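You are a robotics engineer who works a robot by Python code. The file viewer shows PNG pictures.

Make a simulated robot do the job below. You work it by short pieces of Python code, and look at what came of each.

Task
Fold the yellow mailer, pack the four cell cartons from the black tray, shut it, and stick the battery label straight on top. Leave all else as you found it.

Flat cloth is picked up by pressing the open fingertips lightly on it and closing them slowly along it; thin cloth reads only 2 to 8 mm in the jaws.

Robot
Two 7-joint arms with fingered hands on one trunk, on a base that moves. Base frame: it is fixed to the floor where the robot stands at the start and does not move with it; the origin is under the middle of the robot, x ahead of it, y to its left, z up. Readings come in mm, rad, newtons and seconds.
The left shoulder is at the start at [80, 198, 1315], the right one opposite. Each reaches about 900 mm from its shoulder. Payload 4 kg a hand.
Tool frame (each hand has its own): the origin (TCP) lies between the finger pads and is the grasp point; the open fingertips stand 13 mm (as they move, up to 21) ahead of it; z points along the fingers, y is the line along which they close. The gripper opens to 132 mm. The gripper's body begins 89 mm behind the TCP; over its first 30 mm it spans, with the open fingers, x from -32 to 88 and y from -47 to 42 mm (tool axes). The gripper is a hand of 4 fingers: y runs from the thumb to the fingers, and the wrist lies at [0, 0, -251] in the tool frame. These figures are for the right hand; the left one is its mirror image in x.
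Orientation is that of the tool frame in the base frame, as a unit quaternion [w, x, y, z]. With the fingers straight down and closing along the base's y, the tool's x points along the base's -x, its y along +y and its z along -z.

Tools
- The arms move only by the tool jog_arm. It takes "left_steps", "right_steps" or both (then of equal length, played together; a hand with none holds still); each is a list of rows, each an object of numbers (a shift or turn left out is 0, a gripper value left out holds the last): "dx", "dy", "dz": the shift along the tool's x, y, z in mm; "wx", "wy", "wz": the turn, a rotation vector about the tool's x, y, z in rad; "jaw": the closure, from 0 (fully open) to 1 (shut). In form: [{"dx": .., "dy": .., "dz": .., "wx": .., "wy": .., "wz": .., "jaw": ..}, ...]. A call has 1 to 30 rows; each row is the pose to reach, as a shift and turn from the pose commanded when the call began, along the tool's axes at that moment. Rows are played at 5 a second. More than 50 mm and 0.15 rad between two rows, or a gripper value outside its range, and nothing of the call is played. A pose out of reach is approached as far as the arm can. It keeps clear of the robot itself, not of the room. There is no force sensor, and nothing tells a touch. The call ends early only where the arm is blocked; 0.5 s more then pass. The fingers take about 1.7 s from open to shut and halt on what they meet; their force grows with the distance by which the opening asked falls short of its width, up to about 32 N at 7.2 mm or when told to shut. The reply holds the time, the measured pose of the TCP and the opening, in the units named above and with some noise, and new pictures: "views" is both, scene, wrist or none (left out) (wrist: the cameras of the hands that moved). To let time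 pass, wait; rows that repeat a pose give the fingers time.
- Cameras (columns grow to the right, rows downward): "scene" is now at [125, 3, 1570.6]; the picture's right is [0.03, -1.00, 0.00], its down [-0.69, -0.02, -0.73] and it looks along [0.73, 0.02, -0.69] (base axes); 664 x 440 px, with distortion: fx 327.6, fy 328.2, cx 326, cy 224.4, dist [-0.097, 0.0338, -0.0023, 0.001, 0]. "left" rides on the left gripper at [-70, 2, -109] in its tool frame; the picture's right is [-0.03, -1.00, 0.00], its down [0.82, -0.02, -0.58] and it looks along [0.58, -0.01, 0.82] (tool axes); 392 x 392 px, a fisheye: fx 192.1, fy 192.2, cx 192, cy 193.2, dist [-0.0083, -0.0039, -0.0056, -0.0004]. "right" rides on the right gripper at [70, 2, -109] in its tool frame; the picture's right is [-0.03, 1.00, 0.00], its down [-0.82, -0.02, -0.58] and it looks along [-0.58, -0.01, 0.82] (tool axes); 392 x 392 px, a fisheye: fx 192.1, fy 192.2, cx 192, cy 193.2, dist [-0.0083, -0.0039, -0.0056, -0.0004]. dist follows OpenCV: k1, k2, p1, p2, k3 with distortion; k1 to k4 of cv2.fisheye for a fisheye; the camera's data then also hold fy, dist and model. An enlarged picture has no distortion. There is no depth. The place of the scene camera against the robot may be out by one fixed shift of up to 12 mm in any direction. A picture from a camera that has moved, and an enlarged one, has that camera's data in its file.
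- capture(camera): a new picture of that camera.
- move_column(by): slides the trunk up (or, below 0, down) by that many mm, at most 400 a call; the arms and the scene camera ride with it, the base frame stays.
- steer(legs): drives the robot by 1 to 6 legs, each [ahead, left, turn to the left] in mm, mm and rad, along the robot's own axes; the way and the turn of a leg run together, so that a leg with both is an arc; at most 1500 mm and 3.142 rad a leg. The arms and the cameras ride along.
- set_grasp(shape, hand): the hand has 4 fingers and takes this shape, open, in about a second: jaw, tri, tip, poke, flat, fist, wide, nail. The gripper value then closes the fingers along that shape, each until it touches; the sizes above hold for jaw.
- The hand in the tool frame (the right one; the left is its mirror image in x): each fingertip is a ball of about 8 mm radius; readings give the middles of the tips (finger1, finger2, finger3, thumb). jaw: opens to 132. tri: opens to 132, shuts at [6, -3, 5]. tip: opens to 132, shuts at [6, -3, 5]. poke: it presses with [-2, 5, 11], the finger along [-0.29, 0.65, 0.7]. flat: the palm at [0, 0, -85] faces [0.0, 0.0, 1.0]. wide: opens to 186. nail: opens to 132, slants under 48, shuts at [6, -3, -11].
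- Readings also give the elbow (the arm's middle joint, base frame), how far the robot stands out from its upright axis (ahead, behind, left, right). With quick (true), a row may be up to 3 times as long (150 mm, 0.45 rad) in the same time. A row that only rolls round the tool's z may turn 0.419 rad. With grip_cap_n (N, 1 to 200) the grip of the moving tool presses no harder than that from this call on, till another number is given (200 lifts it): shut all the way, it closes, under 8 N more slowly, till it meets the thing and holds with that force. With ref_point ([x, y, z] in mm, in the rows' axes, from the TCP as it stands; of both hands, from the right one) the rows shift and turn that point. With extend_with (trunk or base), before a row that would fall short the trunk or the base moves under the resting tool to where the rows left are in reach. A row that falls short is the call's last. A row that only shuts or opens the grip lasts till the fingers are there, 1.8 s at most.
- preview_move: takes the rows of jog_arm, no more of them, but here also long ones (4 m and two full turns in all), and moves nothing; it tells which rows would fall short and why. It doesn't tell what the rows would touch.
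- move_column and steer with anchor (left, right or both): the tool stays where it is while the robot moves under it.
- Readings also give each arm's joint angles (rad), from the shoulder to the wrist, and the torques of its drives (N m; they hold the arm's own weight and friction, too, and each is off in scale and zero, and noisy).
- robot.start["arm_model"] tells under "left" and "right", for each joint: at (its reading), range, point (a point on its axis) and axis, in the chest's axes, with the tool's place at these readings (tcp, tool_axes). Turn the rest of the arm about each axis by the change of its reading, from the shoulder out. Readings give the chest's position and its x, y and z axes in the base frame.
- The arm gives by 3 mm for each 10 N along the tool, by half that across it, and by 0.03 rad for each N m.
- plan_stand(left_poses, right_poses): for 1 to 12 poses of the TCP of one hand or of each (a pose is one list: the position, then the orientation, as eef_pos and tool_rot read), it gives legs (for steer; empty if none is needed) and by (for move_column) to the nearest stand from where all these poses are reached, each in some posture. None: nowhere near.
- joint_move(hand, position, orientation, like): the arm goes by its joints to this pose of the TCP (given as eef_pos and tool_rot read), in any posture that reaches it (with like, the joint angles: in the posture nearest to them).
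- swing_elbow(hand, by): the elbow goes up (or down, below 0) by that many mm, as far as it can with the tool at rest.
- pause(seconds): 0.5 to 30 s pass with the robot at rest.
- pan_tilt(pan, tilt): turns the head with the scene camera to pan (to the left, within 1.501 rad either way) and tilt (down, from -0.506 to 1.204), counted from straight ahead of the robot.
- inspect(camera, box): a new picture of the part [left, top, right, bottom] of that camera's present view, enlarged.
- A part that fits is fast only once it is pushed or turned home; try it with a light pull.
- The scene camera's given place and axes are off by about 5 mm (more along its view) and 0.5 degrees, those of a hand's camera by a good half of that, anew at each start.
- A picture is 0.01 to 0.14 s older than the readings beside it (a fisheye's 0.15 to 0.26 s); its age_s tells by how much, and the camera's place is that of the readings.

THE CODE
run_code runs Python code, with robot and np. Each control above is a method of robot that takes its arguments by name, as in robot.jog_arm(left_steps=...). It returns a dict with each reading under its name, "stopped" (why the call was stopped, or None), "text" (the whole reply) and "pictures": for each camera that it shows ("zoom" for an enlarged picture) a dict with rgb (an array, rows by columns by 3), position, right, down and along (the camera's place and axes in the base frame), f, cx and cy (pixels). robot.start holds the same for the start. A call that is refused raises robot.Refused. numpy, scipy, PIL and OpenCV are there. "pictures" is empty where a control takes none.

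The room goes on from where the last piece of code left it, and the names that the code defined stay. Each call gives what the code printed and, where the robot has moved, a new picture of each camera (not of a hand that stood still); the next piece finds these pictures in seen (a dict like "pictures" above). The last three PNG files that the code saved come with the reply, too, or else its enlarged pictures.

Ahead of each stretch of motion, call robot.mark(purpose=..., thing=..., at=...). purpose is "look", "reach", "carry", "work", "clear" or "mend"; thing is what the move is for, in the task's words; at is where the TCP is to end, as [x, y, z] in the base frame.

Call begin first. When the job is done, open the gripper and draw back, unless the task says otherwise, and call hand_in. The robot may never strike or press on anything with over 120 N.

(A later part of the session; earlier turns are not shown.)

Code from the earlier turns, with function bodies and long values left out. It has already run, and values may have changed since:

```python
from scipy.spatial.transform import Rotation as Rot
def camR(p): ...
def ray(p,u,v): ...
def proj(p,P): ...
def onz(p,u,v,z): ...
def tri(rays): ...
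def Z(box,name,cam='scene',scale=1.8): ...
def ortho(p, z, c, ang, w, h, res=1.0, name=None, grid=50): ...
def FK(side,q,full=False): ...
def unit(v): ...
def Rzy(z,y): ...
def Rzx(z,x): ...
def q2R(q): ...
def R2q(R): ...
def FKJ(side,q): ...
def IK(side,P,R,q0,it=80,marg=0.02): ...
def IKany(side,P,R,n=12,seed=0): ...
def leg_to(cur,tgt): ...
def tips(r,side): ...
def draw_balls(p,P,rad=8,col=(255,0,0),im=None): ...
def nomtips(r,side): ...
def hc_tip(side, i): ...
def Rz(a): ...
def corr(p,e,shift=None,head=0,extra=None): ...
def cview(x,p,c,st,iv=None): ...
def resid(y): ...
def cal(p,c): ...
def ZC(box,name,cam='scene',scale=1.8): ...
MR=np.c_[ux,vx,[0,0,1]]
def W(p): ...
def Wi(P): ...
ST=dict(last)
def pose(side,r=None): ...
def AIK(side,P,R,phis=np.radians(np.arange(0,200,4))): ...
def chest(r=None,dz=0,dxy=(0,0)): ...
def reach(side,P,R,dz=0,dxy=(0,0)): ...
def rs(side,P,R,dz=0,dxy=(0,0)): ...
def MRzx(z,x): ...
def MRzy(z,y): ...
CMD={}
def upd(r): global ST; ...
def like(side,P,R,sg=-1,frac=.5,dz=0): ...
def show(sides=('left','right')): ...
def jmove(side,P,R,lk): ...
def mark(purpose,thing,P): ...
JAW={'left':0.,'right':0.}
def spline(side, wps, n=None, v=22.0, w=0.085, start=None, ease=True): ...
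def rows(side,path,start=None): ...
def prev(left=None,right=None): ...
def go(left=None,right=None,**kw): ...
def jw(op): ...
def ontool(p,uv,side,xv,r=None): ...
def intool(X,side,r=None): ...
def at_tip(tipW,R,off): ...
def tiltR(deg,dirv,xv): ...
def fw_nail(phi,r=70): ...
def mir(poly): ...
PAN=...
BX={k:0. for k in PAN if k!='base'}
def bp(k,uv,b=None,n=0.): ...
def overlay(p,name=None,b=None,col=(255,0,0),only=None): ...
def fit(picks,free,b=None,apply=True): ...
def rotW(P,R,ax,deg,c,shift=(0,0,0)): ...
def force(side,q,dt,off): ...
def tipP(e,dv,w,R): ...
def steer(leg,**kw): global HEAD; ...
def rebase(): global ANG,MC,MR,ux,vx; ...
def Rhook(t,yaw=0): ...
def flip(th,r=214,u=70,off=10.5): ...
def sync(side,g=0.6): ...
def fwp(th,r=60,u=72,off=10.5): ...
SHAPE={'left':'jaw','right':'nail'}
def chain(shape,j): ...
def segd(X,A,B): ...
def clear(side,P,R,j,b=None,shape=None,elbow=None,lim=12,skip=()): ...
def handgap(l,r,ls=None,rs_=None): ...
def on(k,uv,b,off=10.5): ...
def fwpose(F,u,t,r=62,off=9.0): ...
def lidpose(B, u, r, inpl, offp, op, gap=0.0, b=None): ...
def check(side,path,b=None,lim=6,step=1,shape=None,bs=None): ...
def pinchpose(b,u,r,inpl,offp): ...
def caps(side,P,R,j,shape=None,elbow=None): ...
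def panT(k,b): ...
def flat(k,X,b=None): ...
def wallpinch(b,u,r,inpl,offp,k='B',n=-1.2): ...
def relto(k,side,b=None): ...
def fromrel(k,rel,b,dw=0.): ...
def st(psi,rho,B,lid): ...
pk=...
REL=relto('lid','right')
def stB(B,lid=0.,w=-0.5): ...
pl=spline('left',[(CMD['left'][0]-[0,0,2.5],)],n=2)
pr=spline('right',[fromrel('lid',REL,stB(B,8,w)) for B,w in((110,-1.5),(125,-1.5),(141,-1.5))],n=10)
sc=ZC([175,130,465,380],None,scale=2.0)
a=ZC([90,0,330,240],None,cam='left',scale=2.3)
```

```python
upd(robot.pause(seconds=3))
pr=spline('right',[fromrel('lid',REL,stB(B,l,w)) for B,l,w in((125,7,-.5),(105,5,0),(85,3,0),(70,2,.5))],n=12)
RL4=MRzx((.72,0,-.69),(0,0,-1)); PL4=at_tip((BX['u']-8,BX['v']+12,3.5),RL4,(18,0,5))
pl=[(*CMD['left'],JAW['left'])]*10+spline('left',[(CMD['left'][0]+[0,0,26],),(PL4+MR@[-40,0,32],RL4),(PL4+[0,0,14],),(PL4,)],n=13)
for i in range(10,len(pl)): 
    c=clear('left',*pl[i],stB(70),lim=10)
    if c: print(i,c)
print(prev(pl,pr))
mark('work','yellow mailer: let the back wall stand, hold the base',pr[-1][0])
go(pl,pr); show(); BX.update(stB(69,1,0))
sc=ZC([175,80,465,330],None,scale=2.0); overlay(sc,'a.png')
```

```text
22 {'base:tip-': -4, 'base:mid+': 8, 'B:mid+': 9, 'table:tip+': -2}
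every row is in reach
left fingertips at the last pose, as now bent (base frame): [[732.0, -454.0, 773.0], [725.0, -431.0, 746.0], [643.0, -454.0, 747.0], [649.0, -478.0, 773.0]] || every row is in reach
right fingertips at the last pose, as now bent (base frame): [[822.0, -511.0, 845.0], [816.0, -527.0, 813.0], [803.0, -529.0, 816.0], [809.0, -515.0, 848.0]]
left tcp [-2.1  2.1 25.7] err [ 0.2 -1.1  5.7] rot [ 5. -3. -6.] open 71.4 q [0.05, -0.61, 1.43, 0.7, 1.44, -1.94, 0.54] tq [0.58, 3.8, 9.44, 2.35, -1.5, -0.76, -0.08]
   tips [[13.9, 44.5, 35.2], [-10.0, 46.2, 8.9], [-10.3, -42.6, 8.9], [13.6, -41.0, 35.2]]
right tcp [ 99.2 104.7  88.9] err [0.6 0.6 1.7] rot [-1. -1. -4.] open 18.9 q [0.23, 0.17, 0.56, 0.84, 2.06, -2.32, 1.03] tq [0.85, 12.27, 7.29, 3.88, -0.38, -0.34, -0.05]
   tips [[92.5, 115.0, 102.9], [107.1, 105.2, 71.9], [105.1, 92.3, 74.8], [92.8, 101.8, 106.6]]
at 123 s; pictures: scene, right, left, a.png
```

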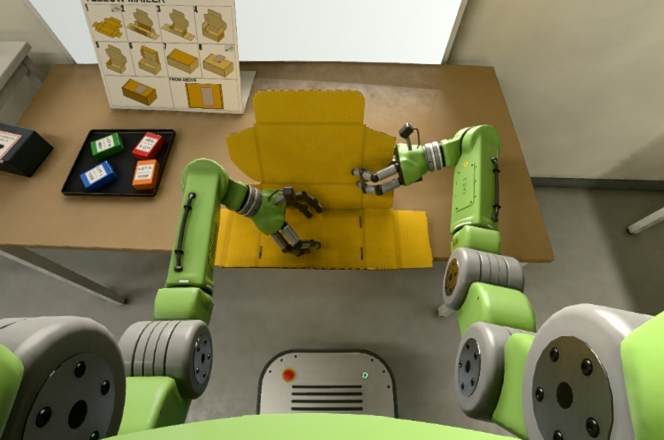

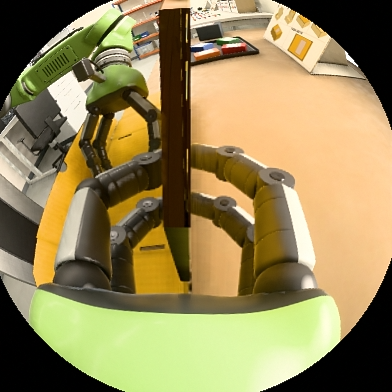

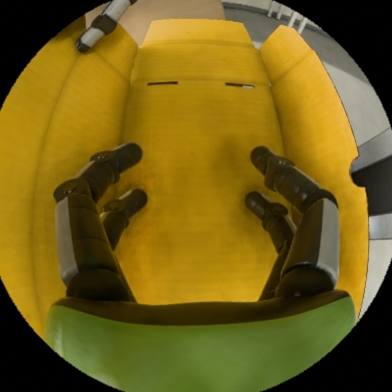

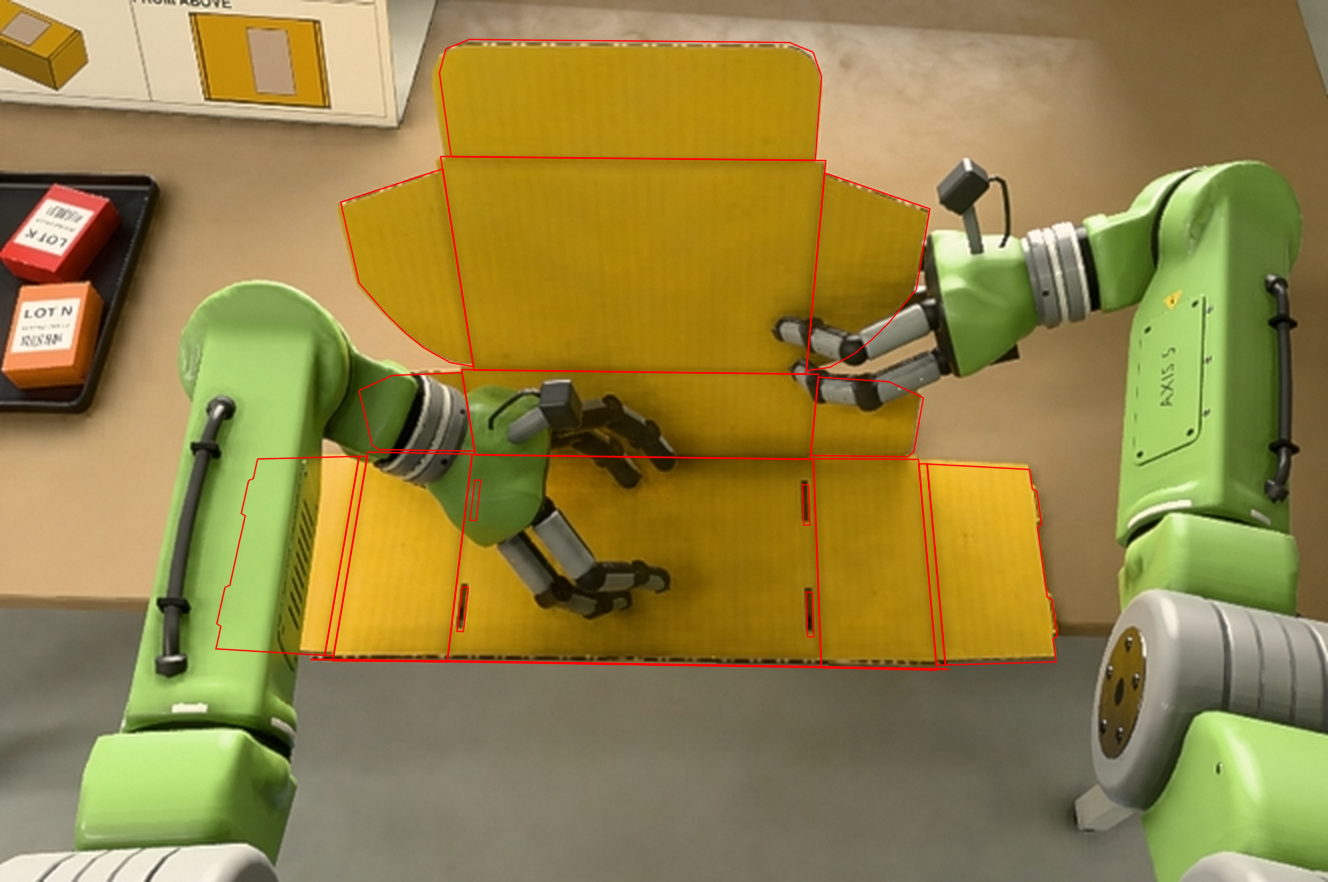

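```python
import inspect as _insp
print(BX)
print(PAN)
for s in ('left','right'):
    P,R=pose(s)
    print(s,Wi(P).round(1)); print((MR.T@R).round(2)); print(JAW[s],SHAPE[s])
    print({k:Wi(v).round(1) for k,v in tips(ST,s).items()} if isinstance(tips(ST,s),dict) else tips(ST,s))
names=[n for n,v in globals().items() if callable(v) and getattr(v,'__module__',None)==spline.__module__]
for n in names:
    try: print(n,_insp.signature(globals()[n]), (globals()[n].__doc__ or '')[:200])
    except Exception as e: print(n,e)
sc=ZC([150,60,500,340],None,scale=2.0); overlay(sc,'a.png')
```

```text
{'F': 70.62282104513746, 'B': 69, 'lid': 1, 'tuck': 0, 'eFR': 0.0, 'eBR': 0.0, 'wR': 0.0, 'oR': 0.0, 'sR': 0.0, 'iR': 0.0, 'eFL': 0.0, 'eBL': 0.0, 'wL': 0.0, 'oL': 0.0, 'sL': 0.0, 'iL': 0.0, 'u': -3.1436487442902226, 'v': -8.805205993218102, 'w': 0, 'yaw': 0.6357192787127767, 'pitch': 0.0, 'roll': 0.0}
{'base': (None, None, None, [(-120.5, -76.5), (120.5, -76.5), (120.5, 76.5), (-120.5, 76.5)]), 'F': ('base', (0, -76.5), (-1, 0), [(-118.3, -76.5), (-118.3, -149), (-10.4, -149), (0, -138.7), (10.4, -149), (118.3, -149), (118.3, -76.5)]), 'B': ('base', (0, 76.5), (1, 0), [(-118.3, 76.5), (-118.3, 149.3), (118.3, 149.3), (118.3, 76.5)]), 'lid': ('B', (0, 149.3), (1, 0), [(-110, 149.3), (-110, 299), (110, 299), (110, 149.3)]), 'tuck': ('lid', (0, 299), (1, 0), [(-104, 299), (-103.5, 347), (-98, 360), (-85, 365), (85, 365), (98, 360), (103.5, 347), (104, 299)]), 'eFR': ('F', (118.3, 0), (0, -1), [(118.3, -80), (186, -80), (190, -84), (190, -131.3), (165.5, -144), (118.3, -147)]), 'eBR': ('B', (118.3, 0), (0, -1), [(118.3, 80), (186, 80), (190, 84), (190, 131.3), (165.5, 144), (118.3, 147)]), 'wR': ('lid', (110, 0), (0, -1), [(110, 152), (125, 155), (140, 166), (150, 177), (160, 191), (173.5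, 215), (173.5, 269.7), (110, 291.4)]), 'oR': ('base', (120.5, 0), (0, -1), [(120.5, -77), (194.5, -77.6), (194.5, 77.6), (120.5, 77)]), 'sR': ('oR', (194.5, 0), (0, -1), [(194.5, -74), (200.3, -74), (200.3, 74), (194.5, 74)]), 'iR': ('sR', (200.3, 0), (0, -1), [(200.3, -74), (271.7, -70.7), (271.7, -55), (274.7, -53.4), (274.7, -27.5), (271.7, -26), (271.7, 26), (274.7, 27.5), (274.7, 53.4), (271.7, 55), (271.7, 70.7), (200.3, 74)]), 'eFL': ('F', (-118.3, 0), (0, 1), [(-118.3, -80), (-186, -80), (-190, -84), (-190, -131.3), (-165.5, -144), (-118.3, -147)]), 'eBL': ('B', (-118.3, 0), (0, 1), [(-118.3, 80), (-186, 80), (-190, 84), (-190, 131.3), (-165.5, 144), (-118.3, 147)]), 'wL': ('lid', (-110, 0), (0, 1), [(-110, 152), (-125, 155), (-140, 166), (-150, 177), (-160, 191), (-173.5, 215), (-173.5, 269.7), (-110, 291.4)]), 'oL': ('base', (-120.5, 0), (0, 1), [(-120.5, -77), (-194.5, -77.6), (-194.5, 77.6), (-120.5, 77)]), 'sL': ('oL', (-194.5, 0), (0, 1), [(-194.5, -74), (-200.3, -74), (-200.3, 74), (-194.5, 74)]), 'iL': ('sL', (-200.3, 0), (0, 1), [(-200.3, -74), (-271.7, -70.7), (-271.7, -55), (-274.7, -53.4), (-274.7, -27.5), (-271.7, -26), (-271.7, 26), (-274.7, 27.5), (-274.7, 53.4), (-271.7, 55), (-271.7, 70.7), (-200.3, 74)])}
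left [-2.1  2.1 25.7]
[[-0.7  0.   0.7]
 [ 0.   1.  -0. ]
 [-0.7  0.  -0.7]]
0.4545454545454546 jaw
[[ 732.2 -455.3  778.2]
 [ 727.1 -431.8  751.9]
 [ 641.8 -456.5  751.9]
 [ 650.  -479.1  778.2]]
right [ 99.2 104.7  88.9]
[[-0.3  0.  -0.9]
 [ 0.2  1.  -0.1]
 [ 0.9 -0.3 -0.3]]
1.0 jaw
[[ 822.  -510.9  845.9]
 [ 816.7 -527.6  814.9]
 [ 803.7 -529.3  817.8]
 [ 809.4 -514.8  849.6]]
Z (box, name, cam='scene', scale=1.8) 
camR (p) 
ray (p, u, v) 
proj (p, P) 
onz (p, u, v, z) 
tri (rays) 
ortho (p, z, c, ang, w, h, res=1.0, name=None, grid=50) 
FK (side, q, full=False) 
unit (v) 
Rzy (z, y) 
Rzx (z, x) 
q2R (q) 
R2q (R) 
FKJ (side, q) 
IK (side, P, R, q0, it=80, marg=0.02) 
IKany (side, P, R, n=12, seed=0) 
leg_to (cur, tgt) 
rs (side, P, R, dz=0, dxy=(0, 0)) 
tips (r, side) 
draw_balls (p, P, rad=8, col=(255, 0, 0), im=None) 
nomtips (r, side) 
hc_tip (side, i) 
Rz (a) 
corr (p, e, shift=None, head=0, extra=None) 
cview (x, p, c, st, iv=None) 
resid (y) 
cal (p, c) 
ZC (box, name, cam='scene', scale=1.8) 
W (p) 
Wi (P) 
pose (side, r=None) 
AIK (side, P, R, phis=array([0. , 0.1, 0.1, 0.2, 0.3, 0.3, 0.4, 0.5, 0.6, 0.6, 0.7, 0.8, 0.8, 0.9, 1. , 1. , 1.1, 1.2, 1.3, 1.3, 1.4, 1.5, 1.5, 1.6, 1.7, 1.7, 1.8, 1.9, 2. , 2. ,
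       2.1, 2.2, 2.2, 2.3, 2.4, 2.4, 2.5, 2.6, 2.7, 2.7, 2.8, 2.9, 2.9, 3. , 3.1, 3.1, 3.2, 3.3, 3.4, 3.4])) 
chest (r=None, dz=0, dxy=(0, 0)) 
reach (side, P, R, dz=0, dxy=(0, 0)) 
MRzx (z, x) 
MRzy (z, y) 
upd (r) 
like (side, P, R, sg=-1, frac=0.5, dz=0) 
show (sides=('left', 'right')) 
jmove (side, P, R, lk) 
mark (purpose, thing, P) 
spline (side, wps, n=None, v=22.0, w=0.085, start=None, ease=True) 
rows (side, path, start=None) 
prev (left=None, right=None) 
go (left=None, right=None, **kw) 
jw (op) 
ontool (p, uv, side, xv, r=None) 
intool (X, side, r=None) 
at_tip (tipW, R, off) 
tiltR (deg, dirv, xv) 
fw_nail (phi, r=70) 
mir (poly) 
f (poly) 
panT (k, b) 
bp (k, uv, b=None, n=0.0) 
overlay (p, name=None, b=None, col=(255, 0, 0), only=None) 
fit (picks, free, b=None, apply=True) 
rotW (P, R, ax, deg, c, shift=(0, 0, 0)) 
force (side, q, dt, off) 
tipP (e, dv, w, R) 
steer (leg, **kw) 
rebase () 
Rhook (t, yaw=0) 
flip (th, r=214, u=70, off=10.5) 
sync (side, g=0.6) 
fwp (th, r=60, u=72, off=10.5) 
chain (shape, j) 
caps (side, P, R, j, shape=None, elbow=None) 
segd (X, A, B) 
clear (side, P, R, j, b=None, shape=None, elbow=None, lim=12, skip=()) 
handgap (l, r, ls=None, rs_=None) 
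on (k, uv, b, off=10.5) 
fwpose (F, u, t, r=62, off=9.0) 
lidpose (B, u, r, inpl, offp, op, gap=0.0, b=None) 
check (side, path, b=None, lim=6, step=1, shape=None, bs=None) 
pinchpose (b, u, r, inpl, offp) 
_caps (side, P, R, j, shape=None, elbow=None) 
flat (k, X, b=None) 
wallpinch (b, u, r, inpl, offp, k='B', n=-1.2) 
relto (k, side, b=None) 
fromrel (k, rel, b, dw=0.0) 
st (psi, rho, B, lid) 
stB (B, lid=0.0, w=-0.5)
at 123 s; pictures: a.png
```

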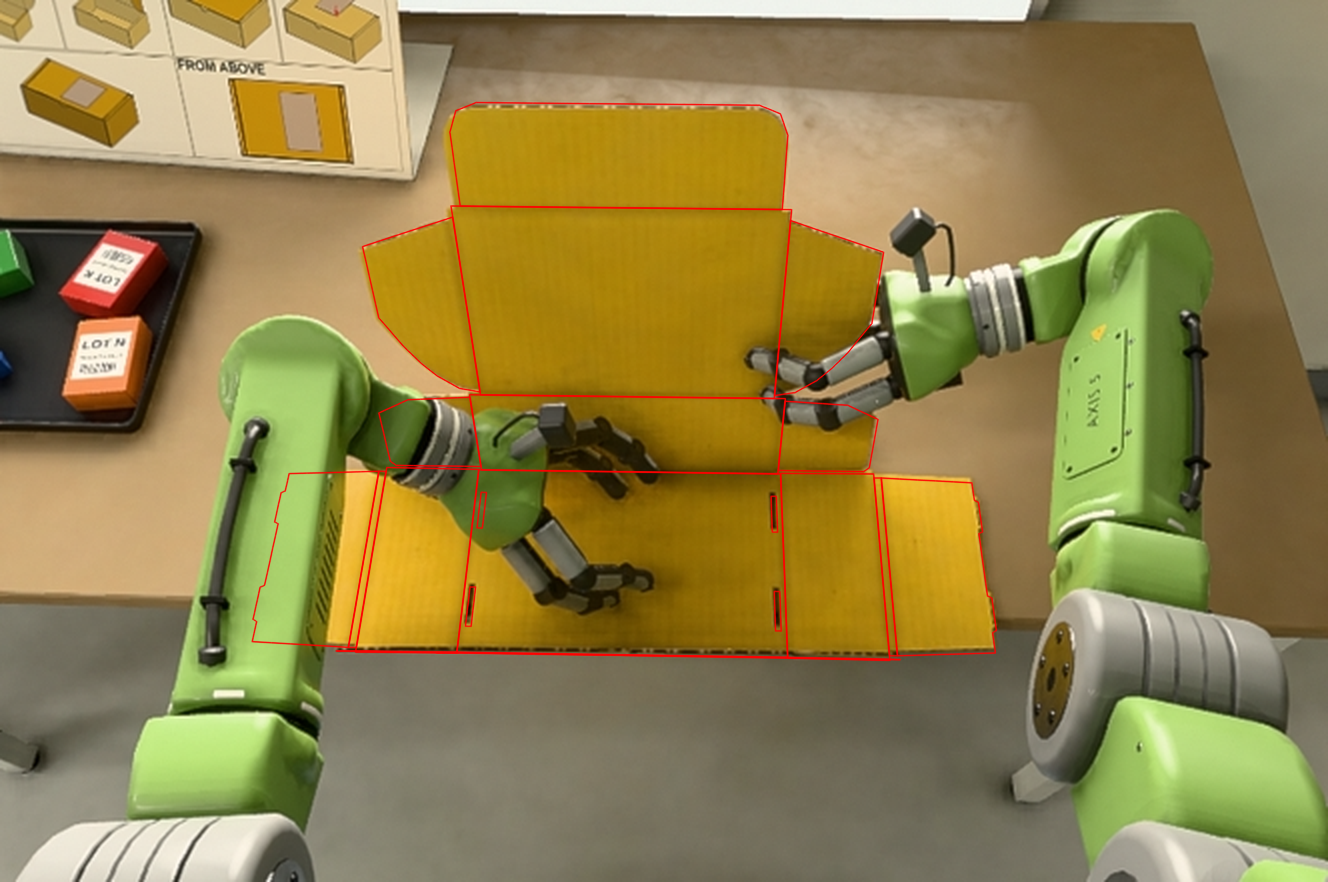

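```python
print(CMD['right'][0], Wi(CMD['right'][0]))
print(clear('right',*CMD['right'][:2],1.0))
print(chain('jaw',1.0)); print(chain('jaw',0.5))
```

```text
[ 813.3 -519.8  830.2] [ 98.6 104.1  87.2]
{'B:tip-': -3, 'B:mid-': 9, 'lid:tip-': -3, 'lid:mid+': 9, 'eBR:tip-': 6, 'eBR:mid-': 10, 'wR:tip-': -1, 'wR:cam': -2}
[[ 34.  -95. ]
 [ 36.  -41. ]
 [ 21.  -11. ]
 [  8.    5.3]]
[[ 34.  -95. ]
 [ 50.  -43.2]
 [ 48.5 -14.5]
 [ 41.    5.3]]
at 123 s; pictures: none, as the robot has not moved
```

```python
def earpose(ear,th,b,incl=22,yaw=0,op=36,l=52,h=36,gap=0.,roll=0.):
    # hand points inward; the outer pair of fingertips touches the ear's outside
    s=1 if ear[2]=='R' else -1; side='right' if s>0 else 'left'; back=ear[1]=='B'; sv=1 if back else -1
    c=dict(b); c[ear]=th
    Rb,_=panT('base',c)
    ci,si=np.cos(np.radians(incl)),np.sin(np.radians(incl)); cy,sy=np.cos(np.radians(yaw)),np.sin(np.radians(yaw))
    z=np.array([-s*ci*cy,sv*ci*sy,-si]); up=np.array([0,0,1.])
    R=MRzx(Rb@z,Rb@(up*s))
    R=Rot.from_rotvec(R[:,2]*np.radians(roll)*s*sv).as_matrix()@R
    yy=R[:,1]; sg=np.sign((MR.T@yy)[1]*sv)
    T=[R@np.array([x,sg*(8+op/2),5.3]) for x in(-18,18)]
    Rk,t=panT(ear,c); nrm=MR@Rk[:,2]
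    mid=W(bp(ear,(s*(118.3+l),sv*(76.5+h)),c)); m=(T[0]+T[1])/2
    P=mid-m; d=max((P+x-mid)@nrm for x in T)
    P=P-nrm*(d+9.2+gap)
    return (P,R,jw(op)),c
b0=dict(BX); b0['v']=-7.8; b0['B']=66
for roll in(-20,0,20):
    p,c=earpose('eBR',0,b0,roll=roll); print(roll,(MR.T@p[1]).round(2).tolist())
for th in (0,30,60,90,115,140):
    b=dict(b0); b['B']=66+8*np.cos(np.radians(th))
    p,c=earpose('eBR',th,b,incl=22,yaw=th/140*15,roll=-18)
    print(th,Wi(p[0]).round(),clear('right',*p,b=c,lim=10),rs('right',p[0],p[1]), handgap((*CMD['left'],JAW['left']),p))
```

```text
-20 [[-0.35, -0.14, -0.93], [-0.35, 0.94, -0.01], [0.87, 0.32, -0.37]]
0 [[-0.37, -0.01, -0.93], [-0.0, 1.0, -0.01], [0.93, 0.0, -0.37]]
20 [[-0.36, 0.12, -0.93], [0.34, 0.94, -0.01], [0.87, -0.32, -0.37]]
0 [174.  74.  24.] {'eBR:tip+': -1, 'eBR:mid+': 3, 'oR:tip-': -8, 'oR:mid-': -4, 'sR:tip-': -7, 'sR:mid-': -7, 'iR:tip-': -6, 'iR:mid-': -7, 'table:tip-': -6} n1 q1 0.4 q5 -2.9..-2.9 q6 2.2..2.2 q7 1.5..1.5 | n5 q1 0.4 q5 1.8..2.1 q6 -2.4..-2.2 q7 -0.0..0.4 (136, 'tip+', 'tip-')
30 [177.  49.  31.] {'eBR:tip+': -1, 'eBR:mid+': 10, 'oR:tip-': -2, 'oR:mid-': 2, 'sR:tip-': 0, 'sR:mid-': 0, 'iR:tip-': 1, 'iR:mid-': 0, 'table:tip-': 1} n2 q1 0.5 q5 -2.9..-2.8 q6 2.2..2.2 q7 1.6..1.6 | n6 q1 0.5 q5 1.8..2.1 q6 -2.5..-2.2 q7 -0.1..0.5 (136, 'tip+', 'tip+')
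60 [163.  25.  40.] {'eBR:tip+': -1, 'oR:tip-': 7, 'oR:mid-': 9} n5 q1 0.5 q5 -2.9..-2.8 q6 2.1..2.3 q7 1.6..1.8 | n7 q1 0.5 q5 1.8..2.1 q6 -2.4..-2.1 q7 -0.1..0.5 (125, 'tip+', 'tip+')
90 [135.  12.  49.] {'eBR:tip+': -1} n7 q1 0.4 q5 -2.8..-2.7 q6 2.0..2.3 q7 1.8..2.0 | n7 q1 0.4 q5 1.8..2.0 q6 -2.3..-2.0 q7 -0.0..0.5 (98, 'tip-', 'tip-')
115 [106.  15.  50.] {'eBR:tip+': -1} n7 q1 0.3 q5 -2.7..-2.6 q6 1.9..2.1 q7 1.9..2.2 | n7 q1 0.3 q5 1.8..1.9 q6 -2.1..-1.9 q7 -0.0..0.5 (71, 'tip-', 'tip-')
140 [84. 24. 47.] {'eBR:tip+': -1, 'eBR:mid+': 9} n7 q1 0.3 q5 -2.6..-2.5 q6 1.7..1.9 q7 2.0..2.3 | n7 q1 0.3 q5 1.7..1.8 q6 -1.9..-1.7 q7 -0.1..0.4 (55, 'tip-', 'tip-')
at 123 s; pictures: none, as the robot has not moved
```

```python
for th in (0,30,60,90,115,140):
    b=dict(b0); b['B']=66+8*np.cos(np.radians(th))
    p,c=earpose('eBR',th,b,incl=22,yaw=th/140*15,roll=18,h=38)
    T=[flat('eBR',p[0]+p[1]@np.array([x,8+18,5.3]),c).round() for x in(-18,18)]
    print(th,Wi(p[0]).round(),clear('right',*p,b=c,lim=10),rs('right',p[0],p[1]).split('|')[1], handgap((*CMD['left'],JAW['left']),p),T)
p0,c=earpose('eBR',0,b0,incl=22,roll=22,h=40,gap=8,op=36)
P,R=CMD['right']
pa=spline('right',[(P+MR@np.array([2,-1,0.]),R,jw(36)),(W([150,92,62]),None,jw(36)),p0],v=20)
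print(len(pa)); check('right',pa,b0)
```

```text
0 [168.  66.  43.] {'eBR:tip+': -1, 'eBR:mid+': 6}  n5 q1 0.4 q5 1.9..2.1 q6 -2.5..-2.2 q7 0.7..1.1 (129, 'tip+', 'tip-') [array([177.,  98.,  -9.]), array([164., 131., -11.])]
30 [166.  42.  50.] {'eBR:tip+': -1}  n6 q1 0.4 q5 1.9..2.1 q6 -2.5..-2.2 q7 0.7..1.2 (129, 'tip+', 'tip-') [array([176.,  98., -14.]), array([165., 131.,  -9.])]
60 [152.  23.  58.] {'eBR:tip+': -1}  n7 q1 0.4 q5 1.8..2.1 q6 -2.4..-2.1 q7 0.6..1.2 (122, 'tip+', 'tip+') [array([174.,  97., -19.]), array([167., 132.,  -9.])]
90 [127.  13.  65.] {'eBR:tip+': -1}  n7 q1 0.4 q5 1.8..2.1 q6 -2.3..-2.0 q7 0.7..1.2 (97, 'tip-', 'tip-') [array([170.,  97., -20.]), array([171., 132.,  -9.])]
115 [102.  16.  67.] {'eBR:tip+': -1}  n7 q1 0.3 q5 1.8..1.9 q6 -2.1..-1.9 q7 0.7..1.2 (73, 'tip-', 'tip-') [array([167.,  97., -17.]), array([174., 132.,  -9.])]
140 [77. 28. 63.] {'eBR:tip+': -1, 'eBR:mid+': 8}  n7 q1 0.2 q5 1.7..1.8 q6 -1.9..-1.7 q7 0.6..1.1 (56, 'tip-', 'tip-') [array([165.,  97., -12.]), array([175., 132.,  -9.])]
8
   right 0 {'B:tip+': 2, 'lid:tip+': -2, 'lid:mid+': 6, 'wR:tip+': 3, 'wR:palm': 5}
   right 1 {'lid:tip+': 3, 'wR:palm': 6}
at 123 s; pictures: none, as the robot has not moved
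```

```python
p0,c=earpose('eBR',0,b0,incl=22,roll=22,h=38,l=50,gap=7,op=36)
pa=spline('right',[(P+MR@np.array([2,-1,0.]),R,jw(36)),(W([145,92,62]),None,jw(36)),p0],v=16)
print(len(pa),Wi(p0[0]),clear('right',*p0,b=b0)); print(prev(right=pa))
mark('reach','back-right ear of the mailer',p0[0]); go(right=pa); show()
sc=ZC([175,80,465,330],None,scale=2.0); overlay(sc,'a.png',b0)
```

```text
9 [165.5  76.8  39.1] {'eBR:tip+': 6, 'eBR:mid+': 11, 'table:tip+': 8}
every row is in reach
right fingertips at the last pose, as now bent (base frame): [[816.0, -583.0, 796.0], [807.0, -600.0, 765.0], [794.0, -601.0, 769.0], [803.0, -585.0, 800.0]]
left tcp [-2.5  2.  25.9] err [-0.2 -1.2  5.9] rot [ 2.  1. -4.] open 71.6 q [0.05, -0.61, 1.44, 0.7, 1.44, -1.95, 0.54] tq [0.35, 3.32, 9.92, 2.96, -1.48, -0.15, -0.26]
   tips [[13.5, 44.4, 35.2], [-10.6, 46.1, 9.0], [-10.8, -42.7, 9.3], [13.3, -41.1, 35.5]]
right tcp [164.9  79.2  39.4] err [-0.6  2.3  0.3] rot [6. 6. 3.] open 36.6 q [0.39, 0.11, 0.55, 0.81, 2.04, -2.4, 1.05] tq [0.44, 12.87, 8.62, 4.54, 0.87, 0.43, 0.08]
   tips [[157.2, 110.1, 44.4], [170.1, 97.5, 13.5], [163.6, 49.6, 30.2], [150.3, 61.8, 61.8]]
at 125 s; pictures: scene, right, a.png
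```

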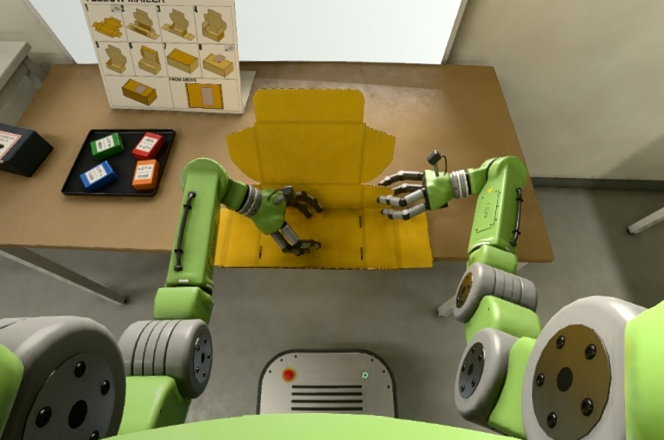

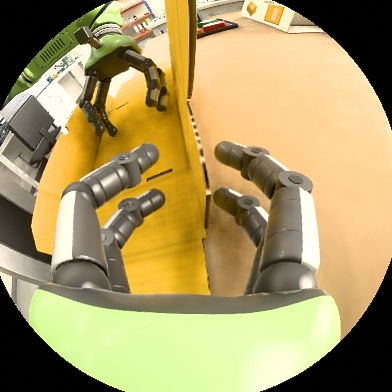

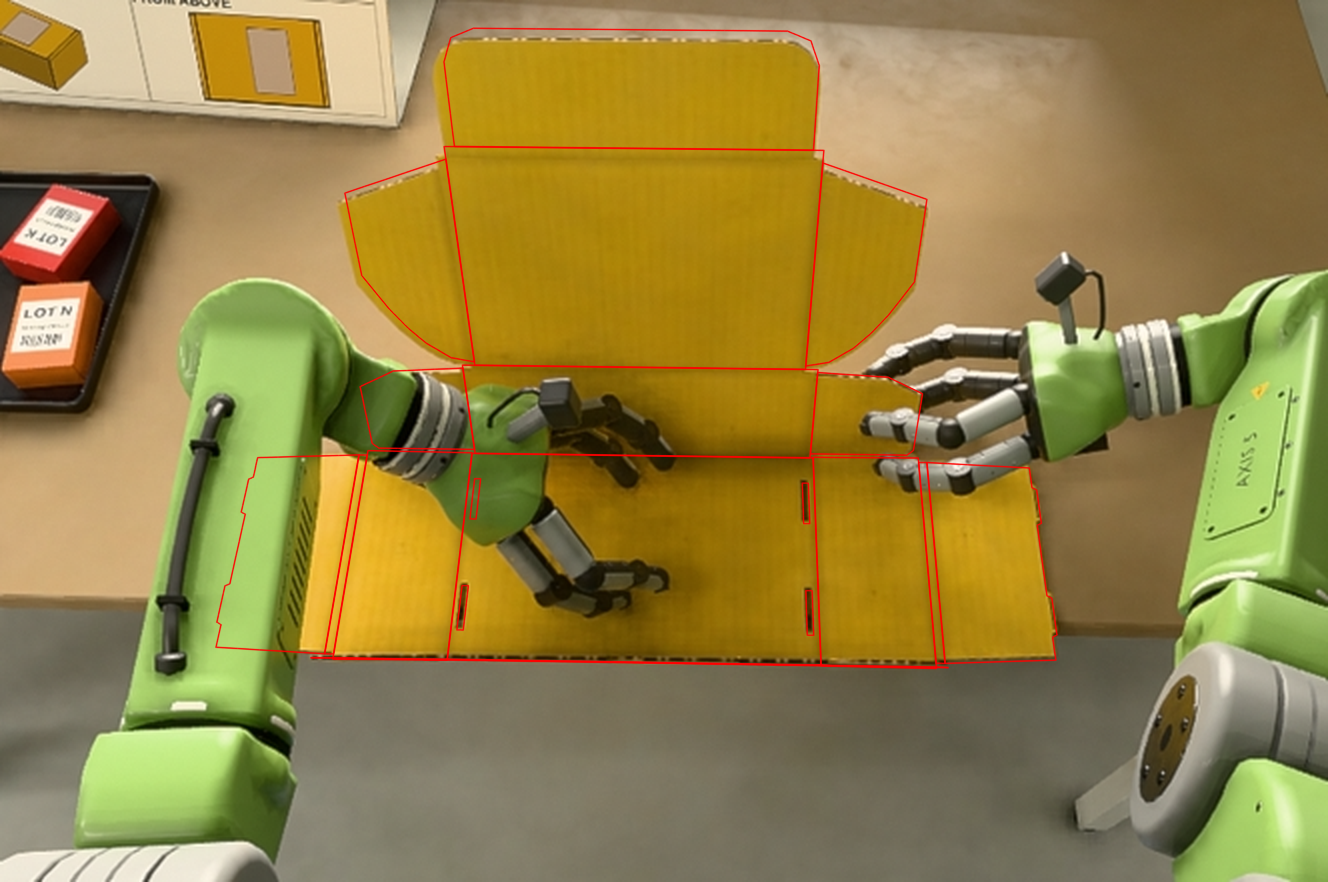

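```python
BX.update(v=-7.8,B=67.5,lid=0.5,yaw=0.5)
def earpath(ear,ths,b,rest,yawmax=15,roll=18,l=50,incl=22,op=36,defl=8):
    out=[];cs=[]
    for th in ths:
        bb=dict(b); bb[ear[1]]=rest+defl*np.cos(np.radians(th))
        p,c=earpose(ear,th,bb,incl=incl,yaw=th/140*yawmax,roll=roll+2-th/140*8,h=36-th/140*5,l=l,op=op)
        out.append(p);cs.append(c)
    return out,cs
wp,cs=earpath('eBR',[5,25,45,65,85,105],BX,67.5)
for p,c in zip(wp,cs): print(Wi(p[0]).round(),clear('right',*p,b=c,lim=8))
pa=spline('right',wp,v=12)
mark('work','back-right ear of the mailer',wp[-1][0]); go(right=pa); show()
BX['eBR']=105
sc=ZC([175,80,465,330],None,scale=2.0); overlay(sc,'a.png',cs[-1])
```

```text
[167.  61.  43.] {'eBR:tip+': -1, 'eBR:mid+': 7}
[165.  43.  47.] {'eBR:tip+': -1}
[159.  30.  50.] {'eBR:tip+': -1}
[148.  19.  53.] {'eBR:tip+': -1}
[133.  12.  57.] {'eBR:tip+': -1}
[113.  11.  59.] {'eBR:tip+': -1}
left tcp [-2.9  2.4 25.9] err [-0.6 -0.8  5.9] rot [ 5. -2. -1.] open 71.3 q [0.05, -0.61, 1.44, 0.7, 1.44, -1.94, 0.54] tq [0.15, 3.64, 9.94, 3.19, -1.31, -0.14, -0.24]
   tips [[12.9, 44.9, 35.4], [-11.4, 46.4, 9.5], [-11.8, -42.2, 9.5], [13.0, -40.6, 35.4]]
right tcp [113.9  11.9  58. ] err [ 0.6  1.3 -0.8] rot [ 4. -7.  7.] open 36.7 q [0.36, -0.41, 0.72, 1.31, 1.92, -2.13, 0.97] tq [0.61, 5.99, 6.92, 4.79, 1.1, 0.37, 0.06]
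   tips [[109.5, 40.3, 67.2], [122.4, 32.4, 34.7], [108.7, -15.8, 45.0], [96.3, -5.9, 77.8]]
at 128 s; pictures: scene, right, a.png
```

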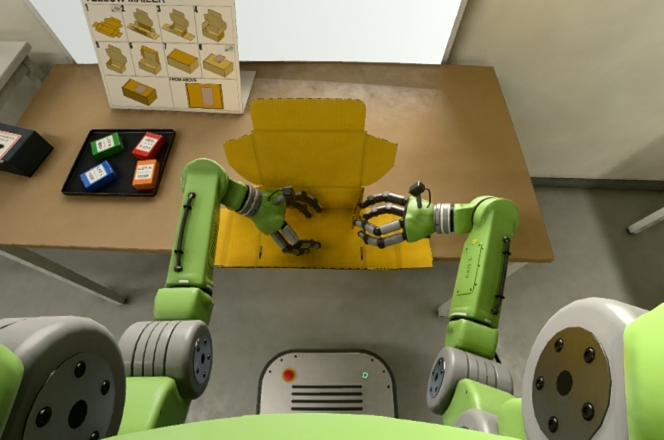

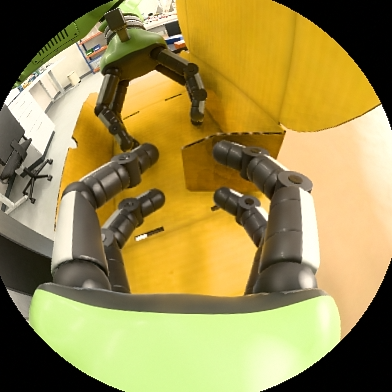

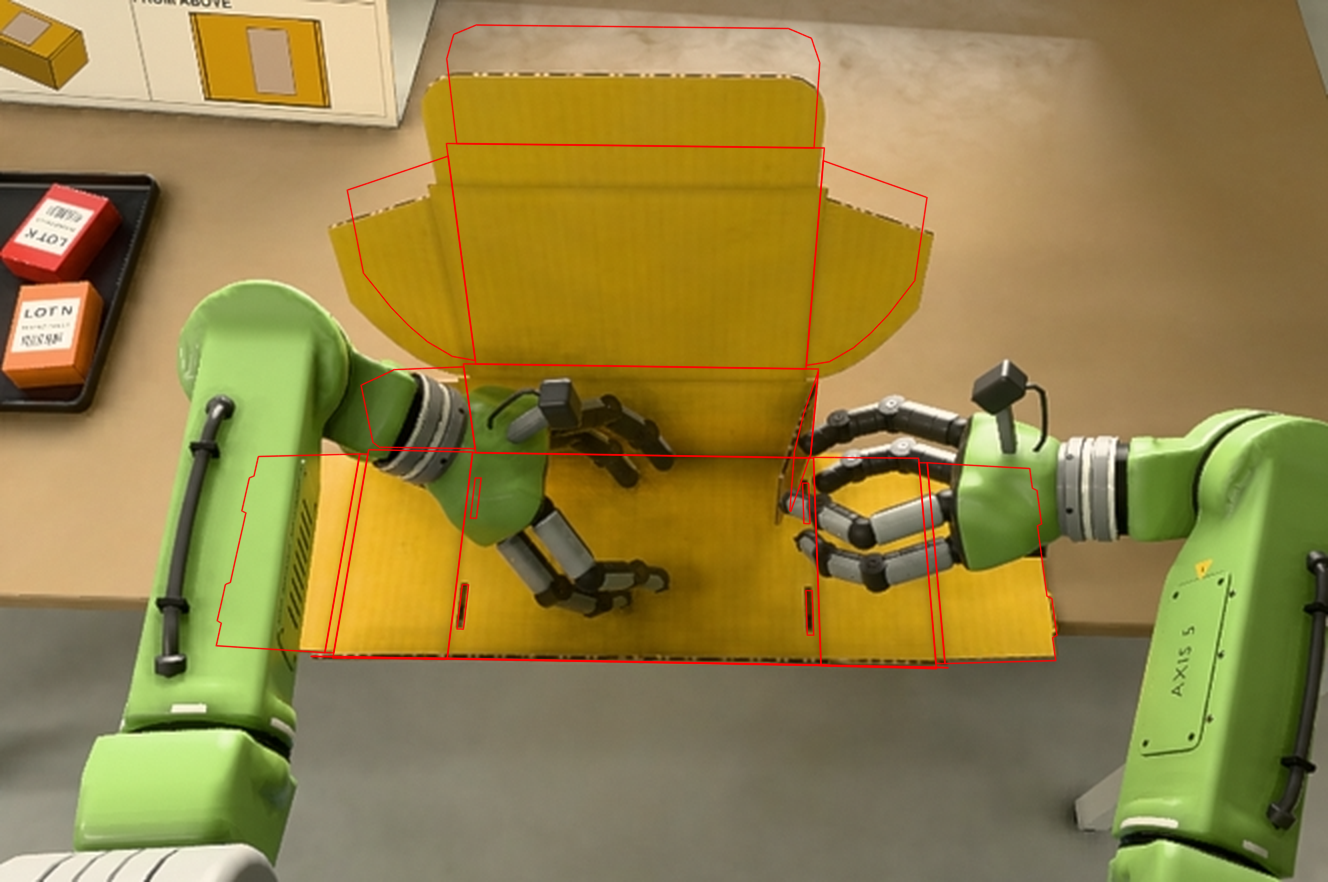

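```python
b=fit([(sc,'lid',(-110,299),np.array([430,186])),(sc,'lid',(110,299),np.array([828,189])),(sc,'B',(118.3,149.3),np.array([820,379])),(sc,'eBR',(190,84),np.array([777,523]))],['B','lid','eBR'],apply=False)
print(flat('eBR',tips(ST,'right')[0],b))
wp=[];cs=[]
for th,B in((120,71),(132,68),(142,66)):
    bb=dict(BX);bb['B']=B
    p,c=earpose('eBR',th,bb,incl=22,yaw=th/140*15,roll=20-th/140*8,h=32,l=50); wp.append(p);cs.append(c)
    print(Wi(p[0]).round(),clear('right',*p,b=c,lim=8),handgap((*CMD['left'],JAW['left']),p))
pa=spline('right',wp,v=10)
mark('work','back-right ear of the mailer',wp[-1][0]); go(right=pa); show()
sc=ZC([175,80,465,330],None,scale=2.0); overlay(sc,'a.png',cs[-1])
```

```text
{'B': 75.6, 'lid': 4.0, 'eBR': 110.9} res [1, -1, 2, 1, -1, 1, 0, -1]
[162.4 134.3 -11.2]
[99.  7. 54.] {'eBR:tip+': -1} (65, 'tip-', 'tip-')
[87. 14. 54.] {'eBR:tip+': -1} (56, 'tip-', 'tip-')
[78. 21. 52.] {'eBR:tip+': -1, 'eBR:mid+': 7} (51, 'tip-', 'tip-')
left tcp [-2.8  2.4 25.8] err [-0.5 -0.8  5.8] rot [ 2. -1. -2.] open 71.4 q [0.05, -0.61, 1.44, 0.7, 1.44, -1.94, 0.54] tq [0.04, 4.1, 9.72, 2.59, -1.28, -0.34, -0.18]
   tips [[13.1, 44.9, 35.2], [-12.4, 46.2, 9.4], [-11.7, -42.2, 9.5], [13.0, -40.6, 35.4]]
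right tcp [80.2 20.2 53.3] err [ 1.7 -0.8  1. ] rot [ 7. -1.  3.] open 37.1 q [0.25, -0.45, 0.68, 1.38, 1.79, -1.88, 0.86] tq [0.01, 6.19, 6.65, 5.02, 0.97, 0.49, 0.04]
   tips [[78.3, 50.7, 63.1], [89.9, 41.0, 30.8], [73.4, -6.7, 39.3], [61.5, 2.7, 72.4]]
at 129 s; pictures: scene, right, a.png
```

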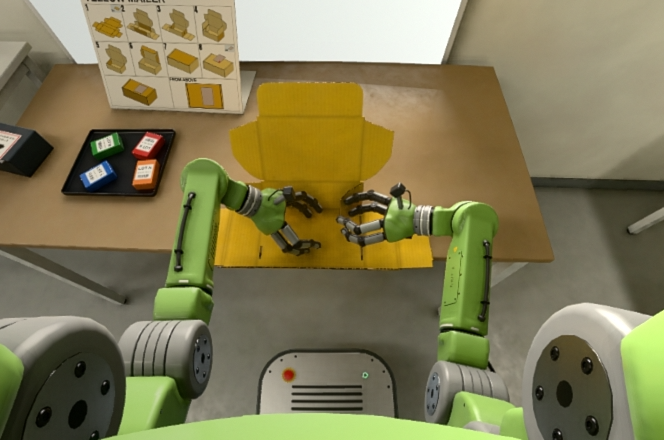

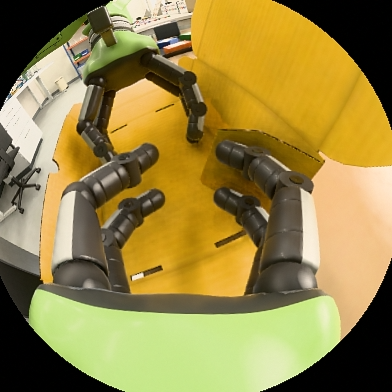

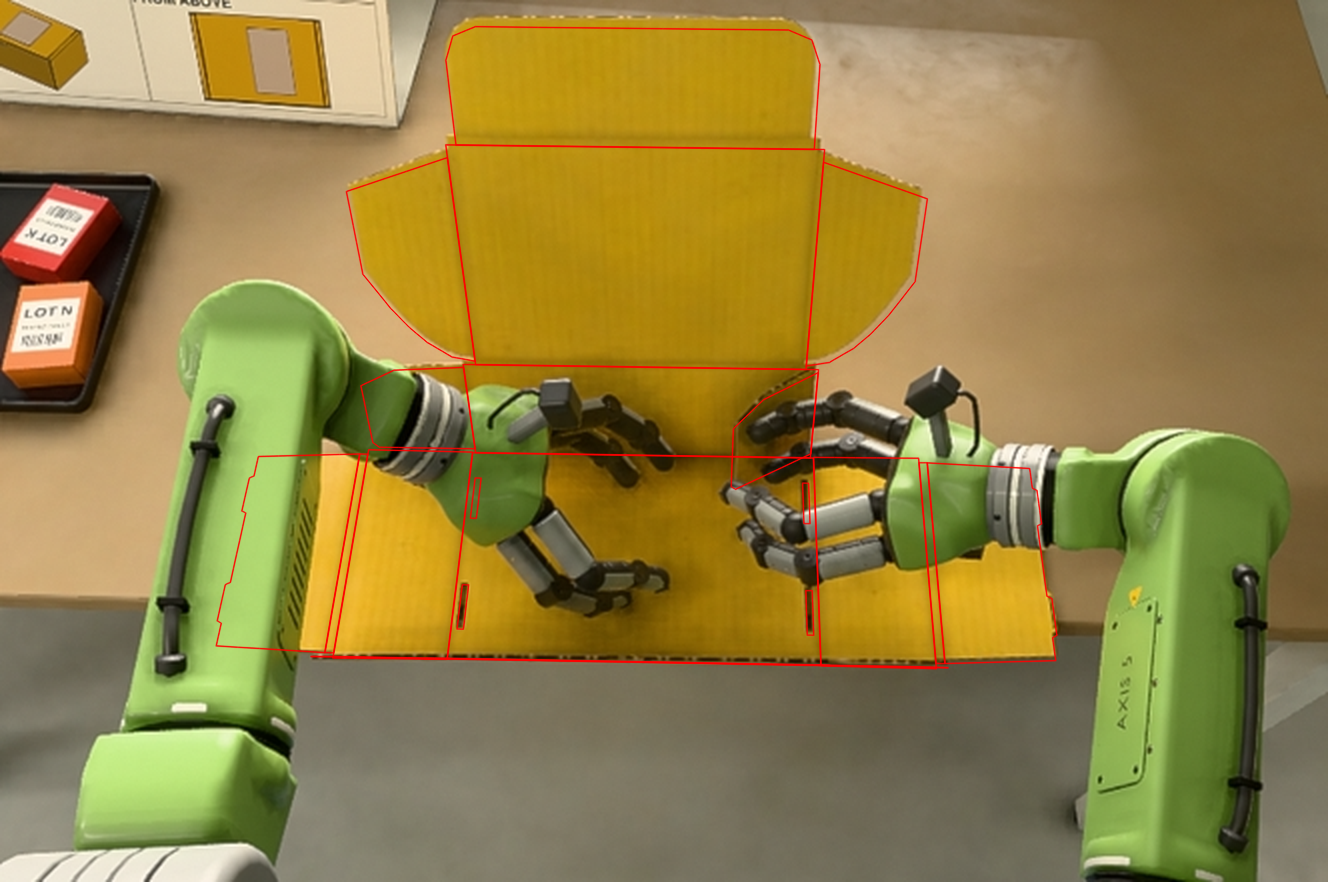

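```python
hr=ZC([160,90,340,240],None,cam='right',scale=5.0); overlay(hr,'b.png',cs[-1]); print(hr['rgb'].shape)
```

```text
(1960, 1960, 3)
at 129 s; pictures: b.png
```

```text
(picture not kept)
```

```python
BX.update(u=-2.6,v=-7.2,yaw=0.5,B=67.5,eBR=70)
bb=dict(BX);bb['B']=64
pe,c=earpose('eBR',147,bb,incl=22,yaw=15,roll=12,h=32,l=50)
p0,c=earpose('eFR',0,BX,incl=22,roll=19,h=36,l=50,gap=7,op=36)
print(Wi(pe[0]),Wi(p0[0]),rs('right',*p0[:2]))
Rm=MRzx((-.927,0,-.375),(0,0,1))
pa=spline('right',[pe],n=2)+spline('right',[(W([118,6,58]),None),(W([175,-15,56]),Rm),(W([212,-65,48]),None),(W([204,-92,43]),p0[1]),p0],v=24,start=pe)
print(len(pa)); check('right',pa[6:],BX); print(prev(right=pa))
wp,cs=earpath('eFR',[5,25,45,65,85,105,120,132,144],BX,72,roll=15)
for p,c in zip(wp,cs): print(Wi(p[0]).round(),clear('right',*p,b=c,lim=8),rs('right',*p[:2]).split('|')[1],handgap((*CMD['left'],JAW['left']),p))
```

```text
[75.2 26.6 51.4] [168.1 -85.1  38.3] none | n4 q1 0.6 q5 2.0..2.3 q6 -2.8..-2.5 q7 0.1..0.6
19
   right 0 {'eBR:tip+': -9, 'eBR:mid+': 4}
   right 1 {'eBR:tip+': -3}
   right 12 {'eFR:tip-': 6}
right hand would fall short: row 17, 18, 19 (row 17: the arm would meet the robot's body; short by 6.0 mm and 0.052 rad; another posture of the arm reaches the last pose; with extend_with the robot looks for a place from which the rows are in reach)
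right fingertips at the last pose, as now bent (base frame): [[665.0, -621.0, 802.0], [680.0, -630.0, 771.0], [636.0, -650.0, 755.0], [620.0, -642.0, 787.0]]
[169. -70.  43.] {'eFR:tip-': -1, 'eFR:mid-': 7}  n4 q1 0.6 q5 2.0..2.3 q6 -2.8..-2.5 q7 0.2..0.6 (129, 'tip-', 'tip+')
[167. -52.  45.] {'eFR:tip-': -1}  n6 q1 0.5 q5 1.9..2.4 q6 -2.8..-2.4 q7 0.1..0.7 (127, 'tip-', 'tip+')
[161. -38.  47.] {'eFR:tip-': -1}  n6 q1 0.5 q5 1.9..2.4 q6 -2.8..-2.4 q7 0.1..0.7 (122, 'tip-', 'tip+')
[150. -27.  50.] {'eFR:tip-': -1, 'eBR:tip+': 2, 'eBR:mid+': 8}  n5 q1 0.4 q5 2.0..2.3 q6 -2.8..-2.4 q7 0.2..0.7 (114, 'tip-', 'tip+')
[134. -20.  53.] {'eFR:tip-': -1, 'eBR:tip+': -9, 'eBR:mid+': -8}  n6 q1 0.4 q5 1.9..2.4 q6 -2.8..-2.4 q7 0.2..0.9 (102, 'tip-', 'tip+')
[115. -19.  55.] {'eFR:tip-': -1, 'eBR:tip+': 7, 'eBR:mid+': -10}  n7 q1 0.3 q5 1.9..2.5 q6 -2.8..-2.4 q7 0.2..1.0 (87, 'tip-', 'tip+')
[100. -23.  54.] {'eFR:tip-': -1, 'eBR:prox+': -11}  n7 q1 0.3 q5 1.9..2.4 q6 -2.8..-2.4 q7 0.2..1.0 (73, 'tip-', 'tip+')
[ 88. -28.  53.] {'eFR:tip-': -1, 'eBR:prox+': -10}  n7 q1 0.2 q5 1.9..2.4 q6 -2.7..-2.3 q7 0.2..1.0 (60, 'tip-', 'tip+')
[ 78. -36.  49.] {'eFR:tip-': -1, 'eFR:mid-': 6, 'eBR:prox+': -9}  n7 q1 0.2 q5 1.9..2.4 q6 -2.7..-2.3 q7 0.2..1.0 (48, 'tip-', 'tip+')
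at 129 s; pictures: scene
```

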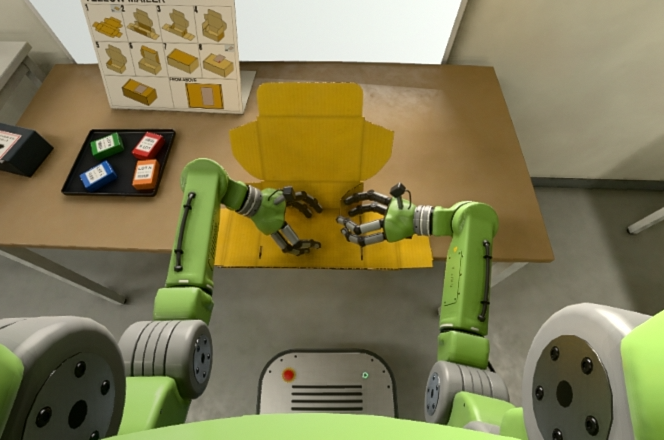

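```python
def pv(side,path):
    if len(path)>30: path=[path[i] for i in np.round(np.linspace(0,len(path)-1,30)).astype(int)]
    return robot.preview_move(**{side+'_steps':rows(side,path)})['text'].split('\n')[0][:230]
print(ST['right_elbow'] if 'right_elbow' in ST else [k for k in ST])
for incl,yaw,roll in((22,8,19),(22,15,19),(30,0,19),(35,10,19),(15,0,19),(22,0,0),(45,0,19)):
    p0,c=earpose('eFR',0,BX,incl=incl,yaw=yaw,roll=roll,h=36,l=50,gap=7,op=36)
    pa=spline('right',[(W([118,6,58]),None),(W([175,-15,56]),None),(W([212,-65,48]),None),(W([204,-92,43]),p0[1]),p0],v=24)
    print(incl,yaw,roll,Wi(p0[0]).round(),clear('right',*p0,lim=8),pv('right',pa))
```

```text
[427.3, -776.0, 914.0]
22 8 19 [165. -86.  38.] {'eFR:tip-': 6} every row is in reach
22 15 19 [162. -87.  38.] {'eFR:tip-': 6, 'eFR:mid-': 7} right hand would fall short: row 19 (row 19: joint 4, 6 at its end (1 is at the shoulder); short by 1.0 mm and 0.052 rad; another posture of the arm reaches the last pose; with extend_with the robot looks for a place from which th
30 0 19 [167. -85.  38.] {'eFR:tip-': 6} right hand would fall short: row 13, 14, 15, 16, 17, 18 (row 13: the arm would meet the robot's body; short by 3.0 mm and 0.07 rad; another posture of the arm reaches the last pose; with extend_with the robot looks for a place fro
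35 10 19 [162. -88.  38.] {'eFR:tip-': 6, 'eFR:mid-': 8} right hand would fall short: row 14, 15, 16, 17, 18, 19 (row 14: the arm would meet the robot's body; short by 4.0 mm and 0.122 rad; another posture of the arm reaches the last pose; with extend_with the robot looks for a place fr
15 0 19 [169. -85.  38.] {'eFR:tip-': 6} right hand would fall short: row 13, 14, 15, 16, 17 (row 13: the arm would meet the robot's body; short by 2.0 mm and 0.052 rad; another posture of the arm reaches the last pose; with extend_with the robot looks for a place from w
22 0 0 [171. -89.  29.] {'eFR:tip-': 6, 'oR:tip+': 2, 'oR:mid+': 7, 'sR:mid+': 7} right hand would fall short: row 11, 12, 13 (row 11: the arm would meet the robot's body; short by 6.0 mm and 0.087 rad; another posture of the arm reaches the last pose; with extend_with the robot looks for a place from which the
45 0 19 [164. -86.  38.] {'eFR:tip-': 6} right hand would fall short: row 15, 16, 17, 18, 19 (row 15: the arm would meet the robot's body; short by 2.0 mm and 0.052 rad; another posture of the arm reaches the last pose; with extend_with the robot looks for a place from w
at 129 s; pictures: scene
```

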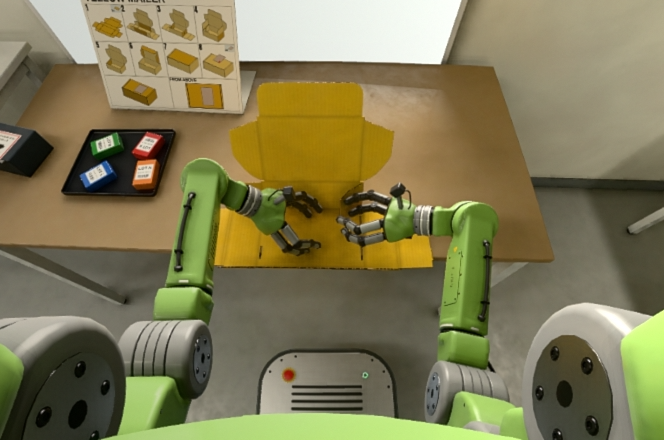

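```python
def earpath2(ear,b,rest,tab,roll=15,l=50,incl=22,defl=8):
    out=[];cs=[]
    for th,op,yaw in tab:
        bb=dict(b); bb[ear[1]]=rest+defl*np.cos(np.radians(th))
        p,c=earpose(ear,th,bb,incl=incl,yaw=yaw,roll=roll+2-th/140*8,h=35-th/140*4,l=l,op=op)
        out.append(p);cs.append(c)
    return out,cs
p0,c=earpose('eFR',0,BX,incl=22,yaw=4,roll=17,h=36,l=50,gap=7,op=76)
pa=spline('right',[pe],n=2)+spline('right',[(W([118,6,58]),None,jw(36)),(W([175,-12,56]),None,jw(60)),(W([208,-45,50]),None,jw(76)),(W([203,-72,45]),p0[1]),p0],v=24,start=pe)
print(Wi(p0[0]).round(),len(pa)); check('right',pa[6:],BX); print(pv('right',pa))
wp,cs=earpath2('eFR',BX,72,[(5,66,4),(25,50,4),(45,34,4),(65,18,3),(85,4,2),(105,0,2),(120,0,2),(132,0,3),(144,0,4)])
for p,c in zip(wp,cs): print(Wi(p[0]).round(),clear('right',*p,b=c,lim=8),handgap((*CMD['left'],JAW['left']),p))
pb=spline('right',wp,v=12,start=p0); print(len(pb),pv('right',pa+pb))
```

```text
[163. -66.  43.] 21
   right 3 {'eFR:tip-': -2}
   right 4 {'eFR:tip-': 1}
   right 5 {'eFR:tip-': 4}
   right 6 {'eFR:tip-': 3}
   right 7 {'eFR:tip-': 5}
   right 14 {'eFR:tip-': 6}
every row is in reach
[165. -56.  46.] {'eFR:tip-': -1, 'eFR:mid-': 4} (124, 'tip-', 'tip+')
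[165. -45.  46.] {'eFR:tip-': -1} (125, 'tip-', 'tip+')
[161. -39.  46.] {'eFR:tip-': -1} (122, 'tip-', 'tip+')
[153. -36.  48.] {'eFR:tip-': -1} (116, 'tip-', 'tip+')
[140. -36.  49.] {'eFR:tip+': -5} (103, 'tip-', 'tip+')
[121. -37.  51.] {'eFR:tip-': -1} (87, 'tip-', 'tip+')
[107. -40.  51.] {'eFR:tip-': -1, 'eFR:mid-': 6} (73, 'tip-', 'tip+')
[ 95. -46.  50.] {'eFR:tip-': -1, 'eFR:mid-': 3} (62, 'tip-', 'tip+')
[ 85. -54.  47.] {'eFR:tip-': -1, 'eFR:mid-': 0} (52, 'tip-', 'tip+')
12 every row is in reach
at 129 s; pictures: scene
```

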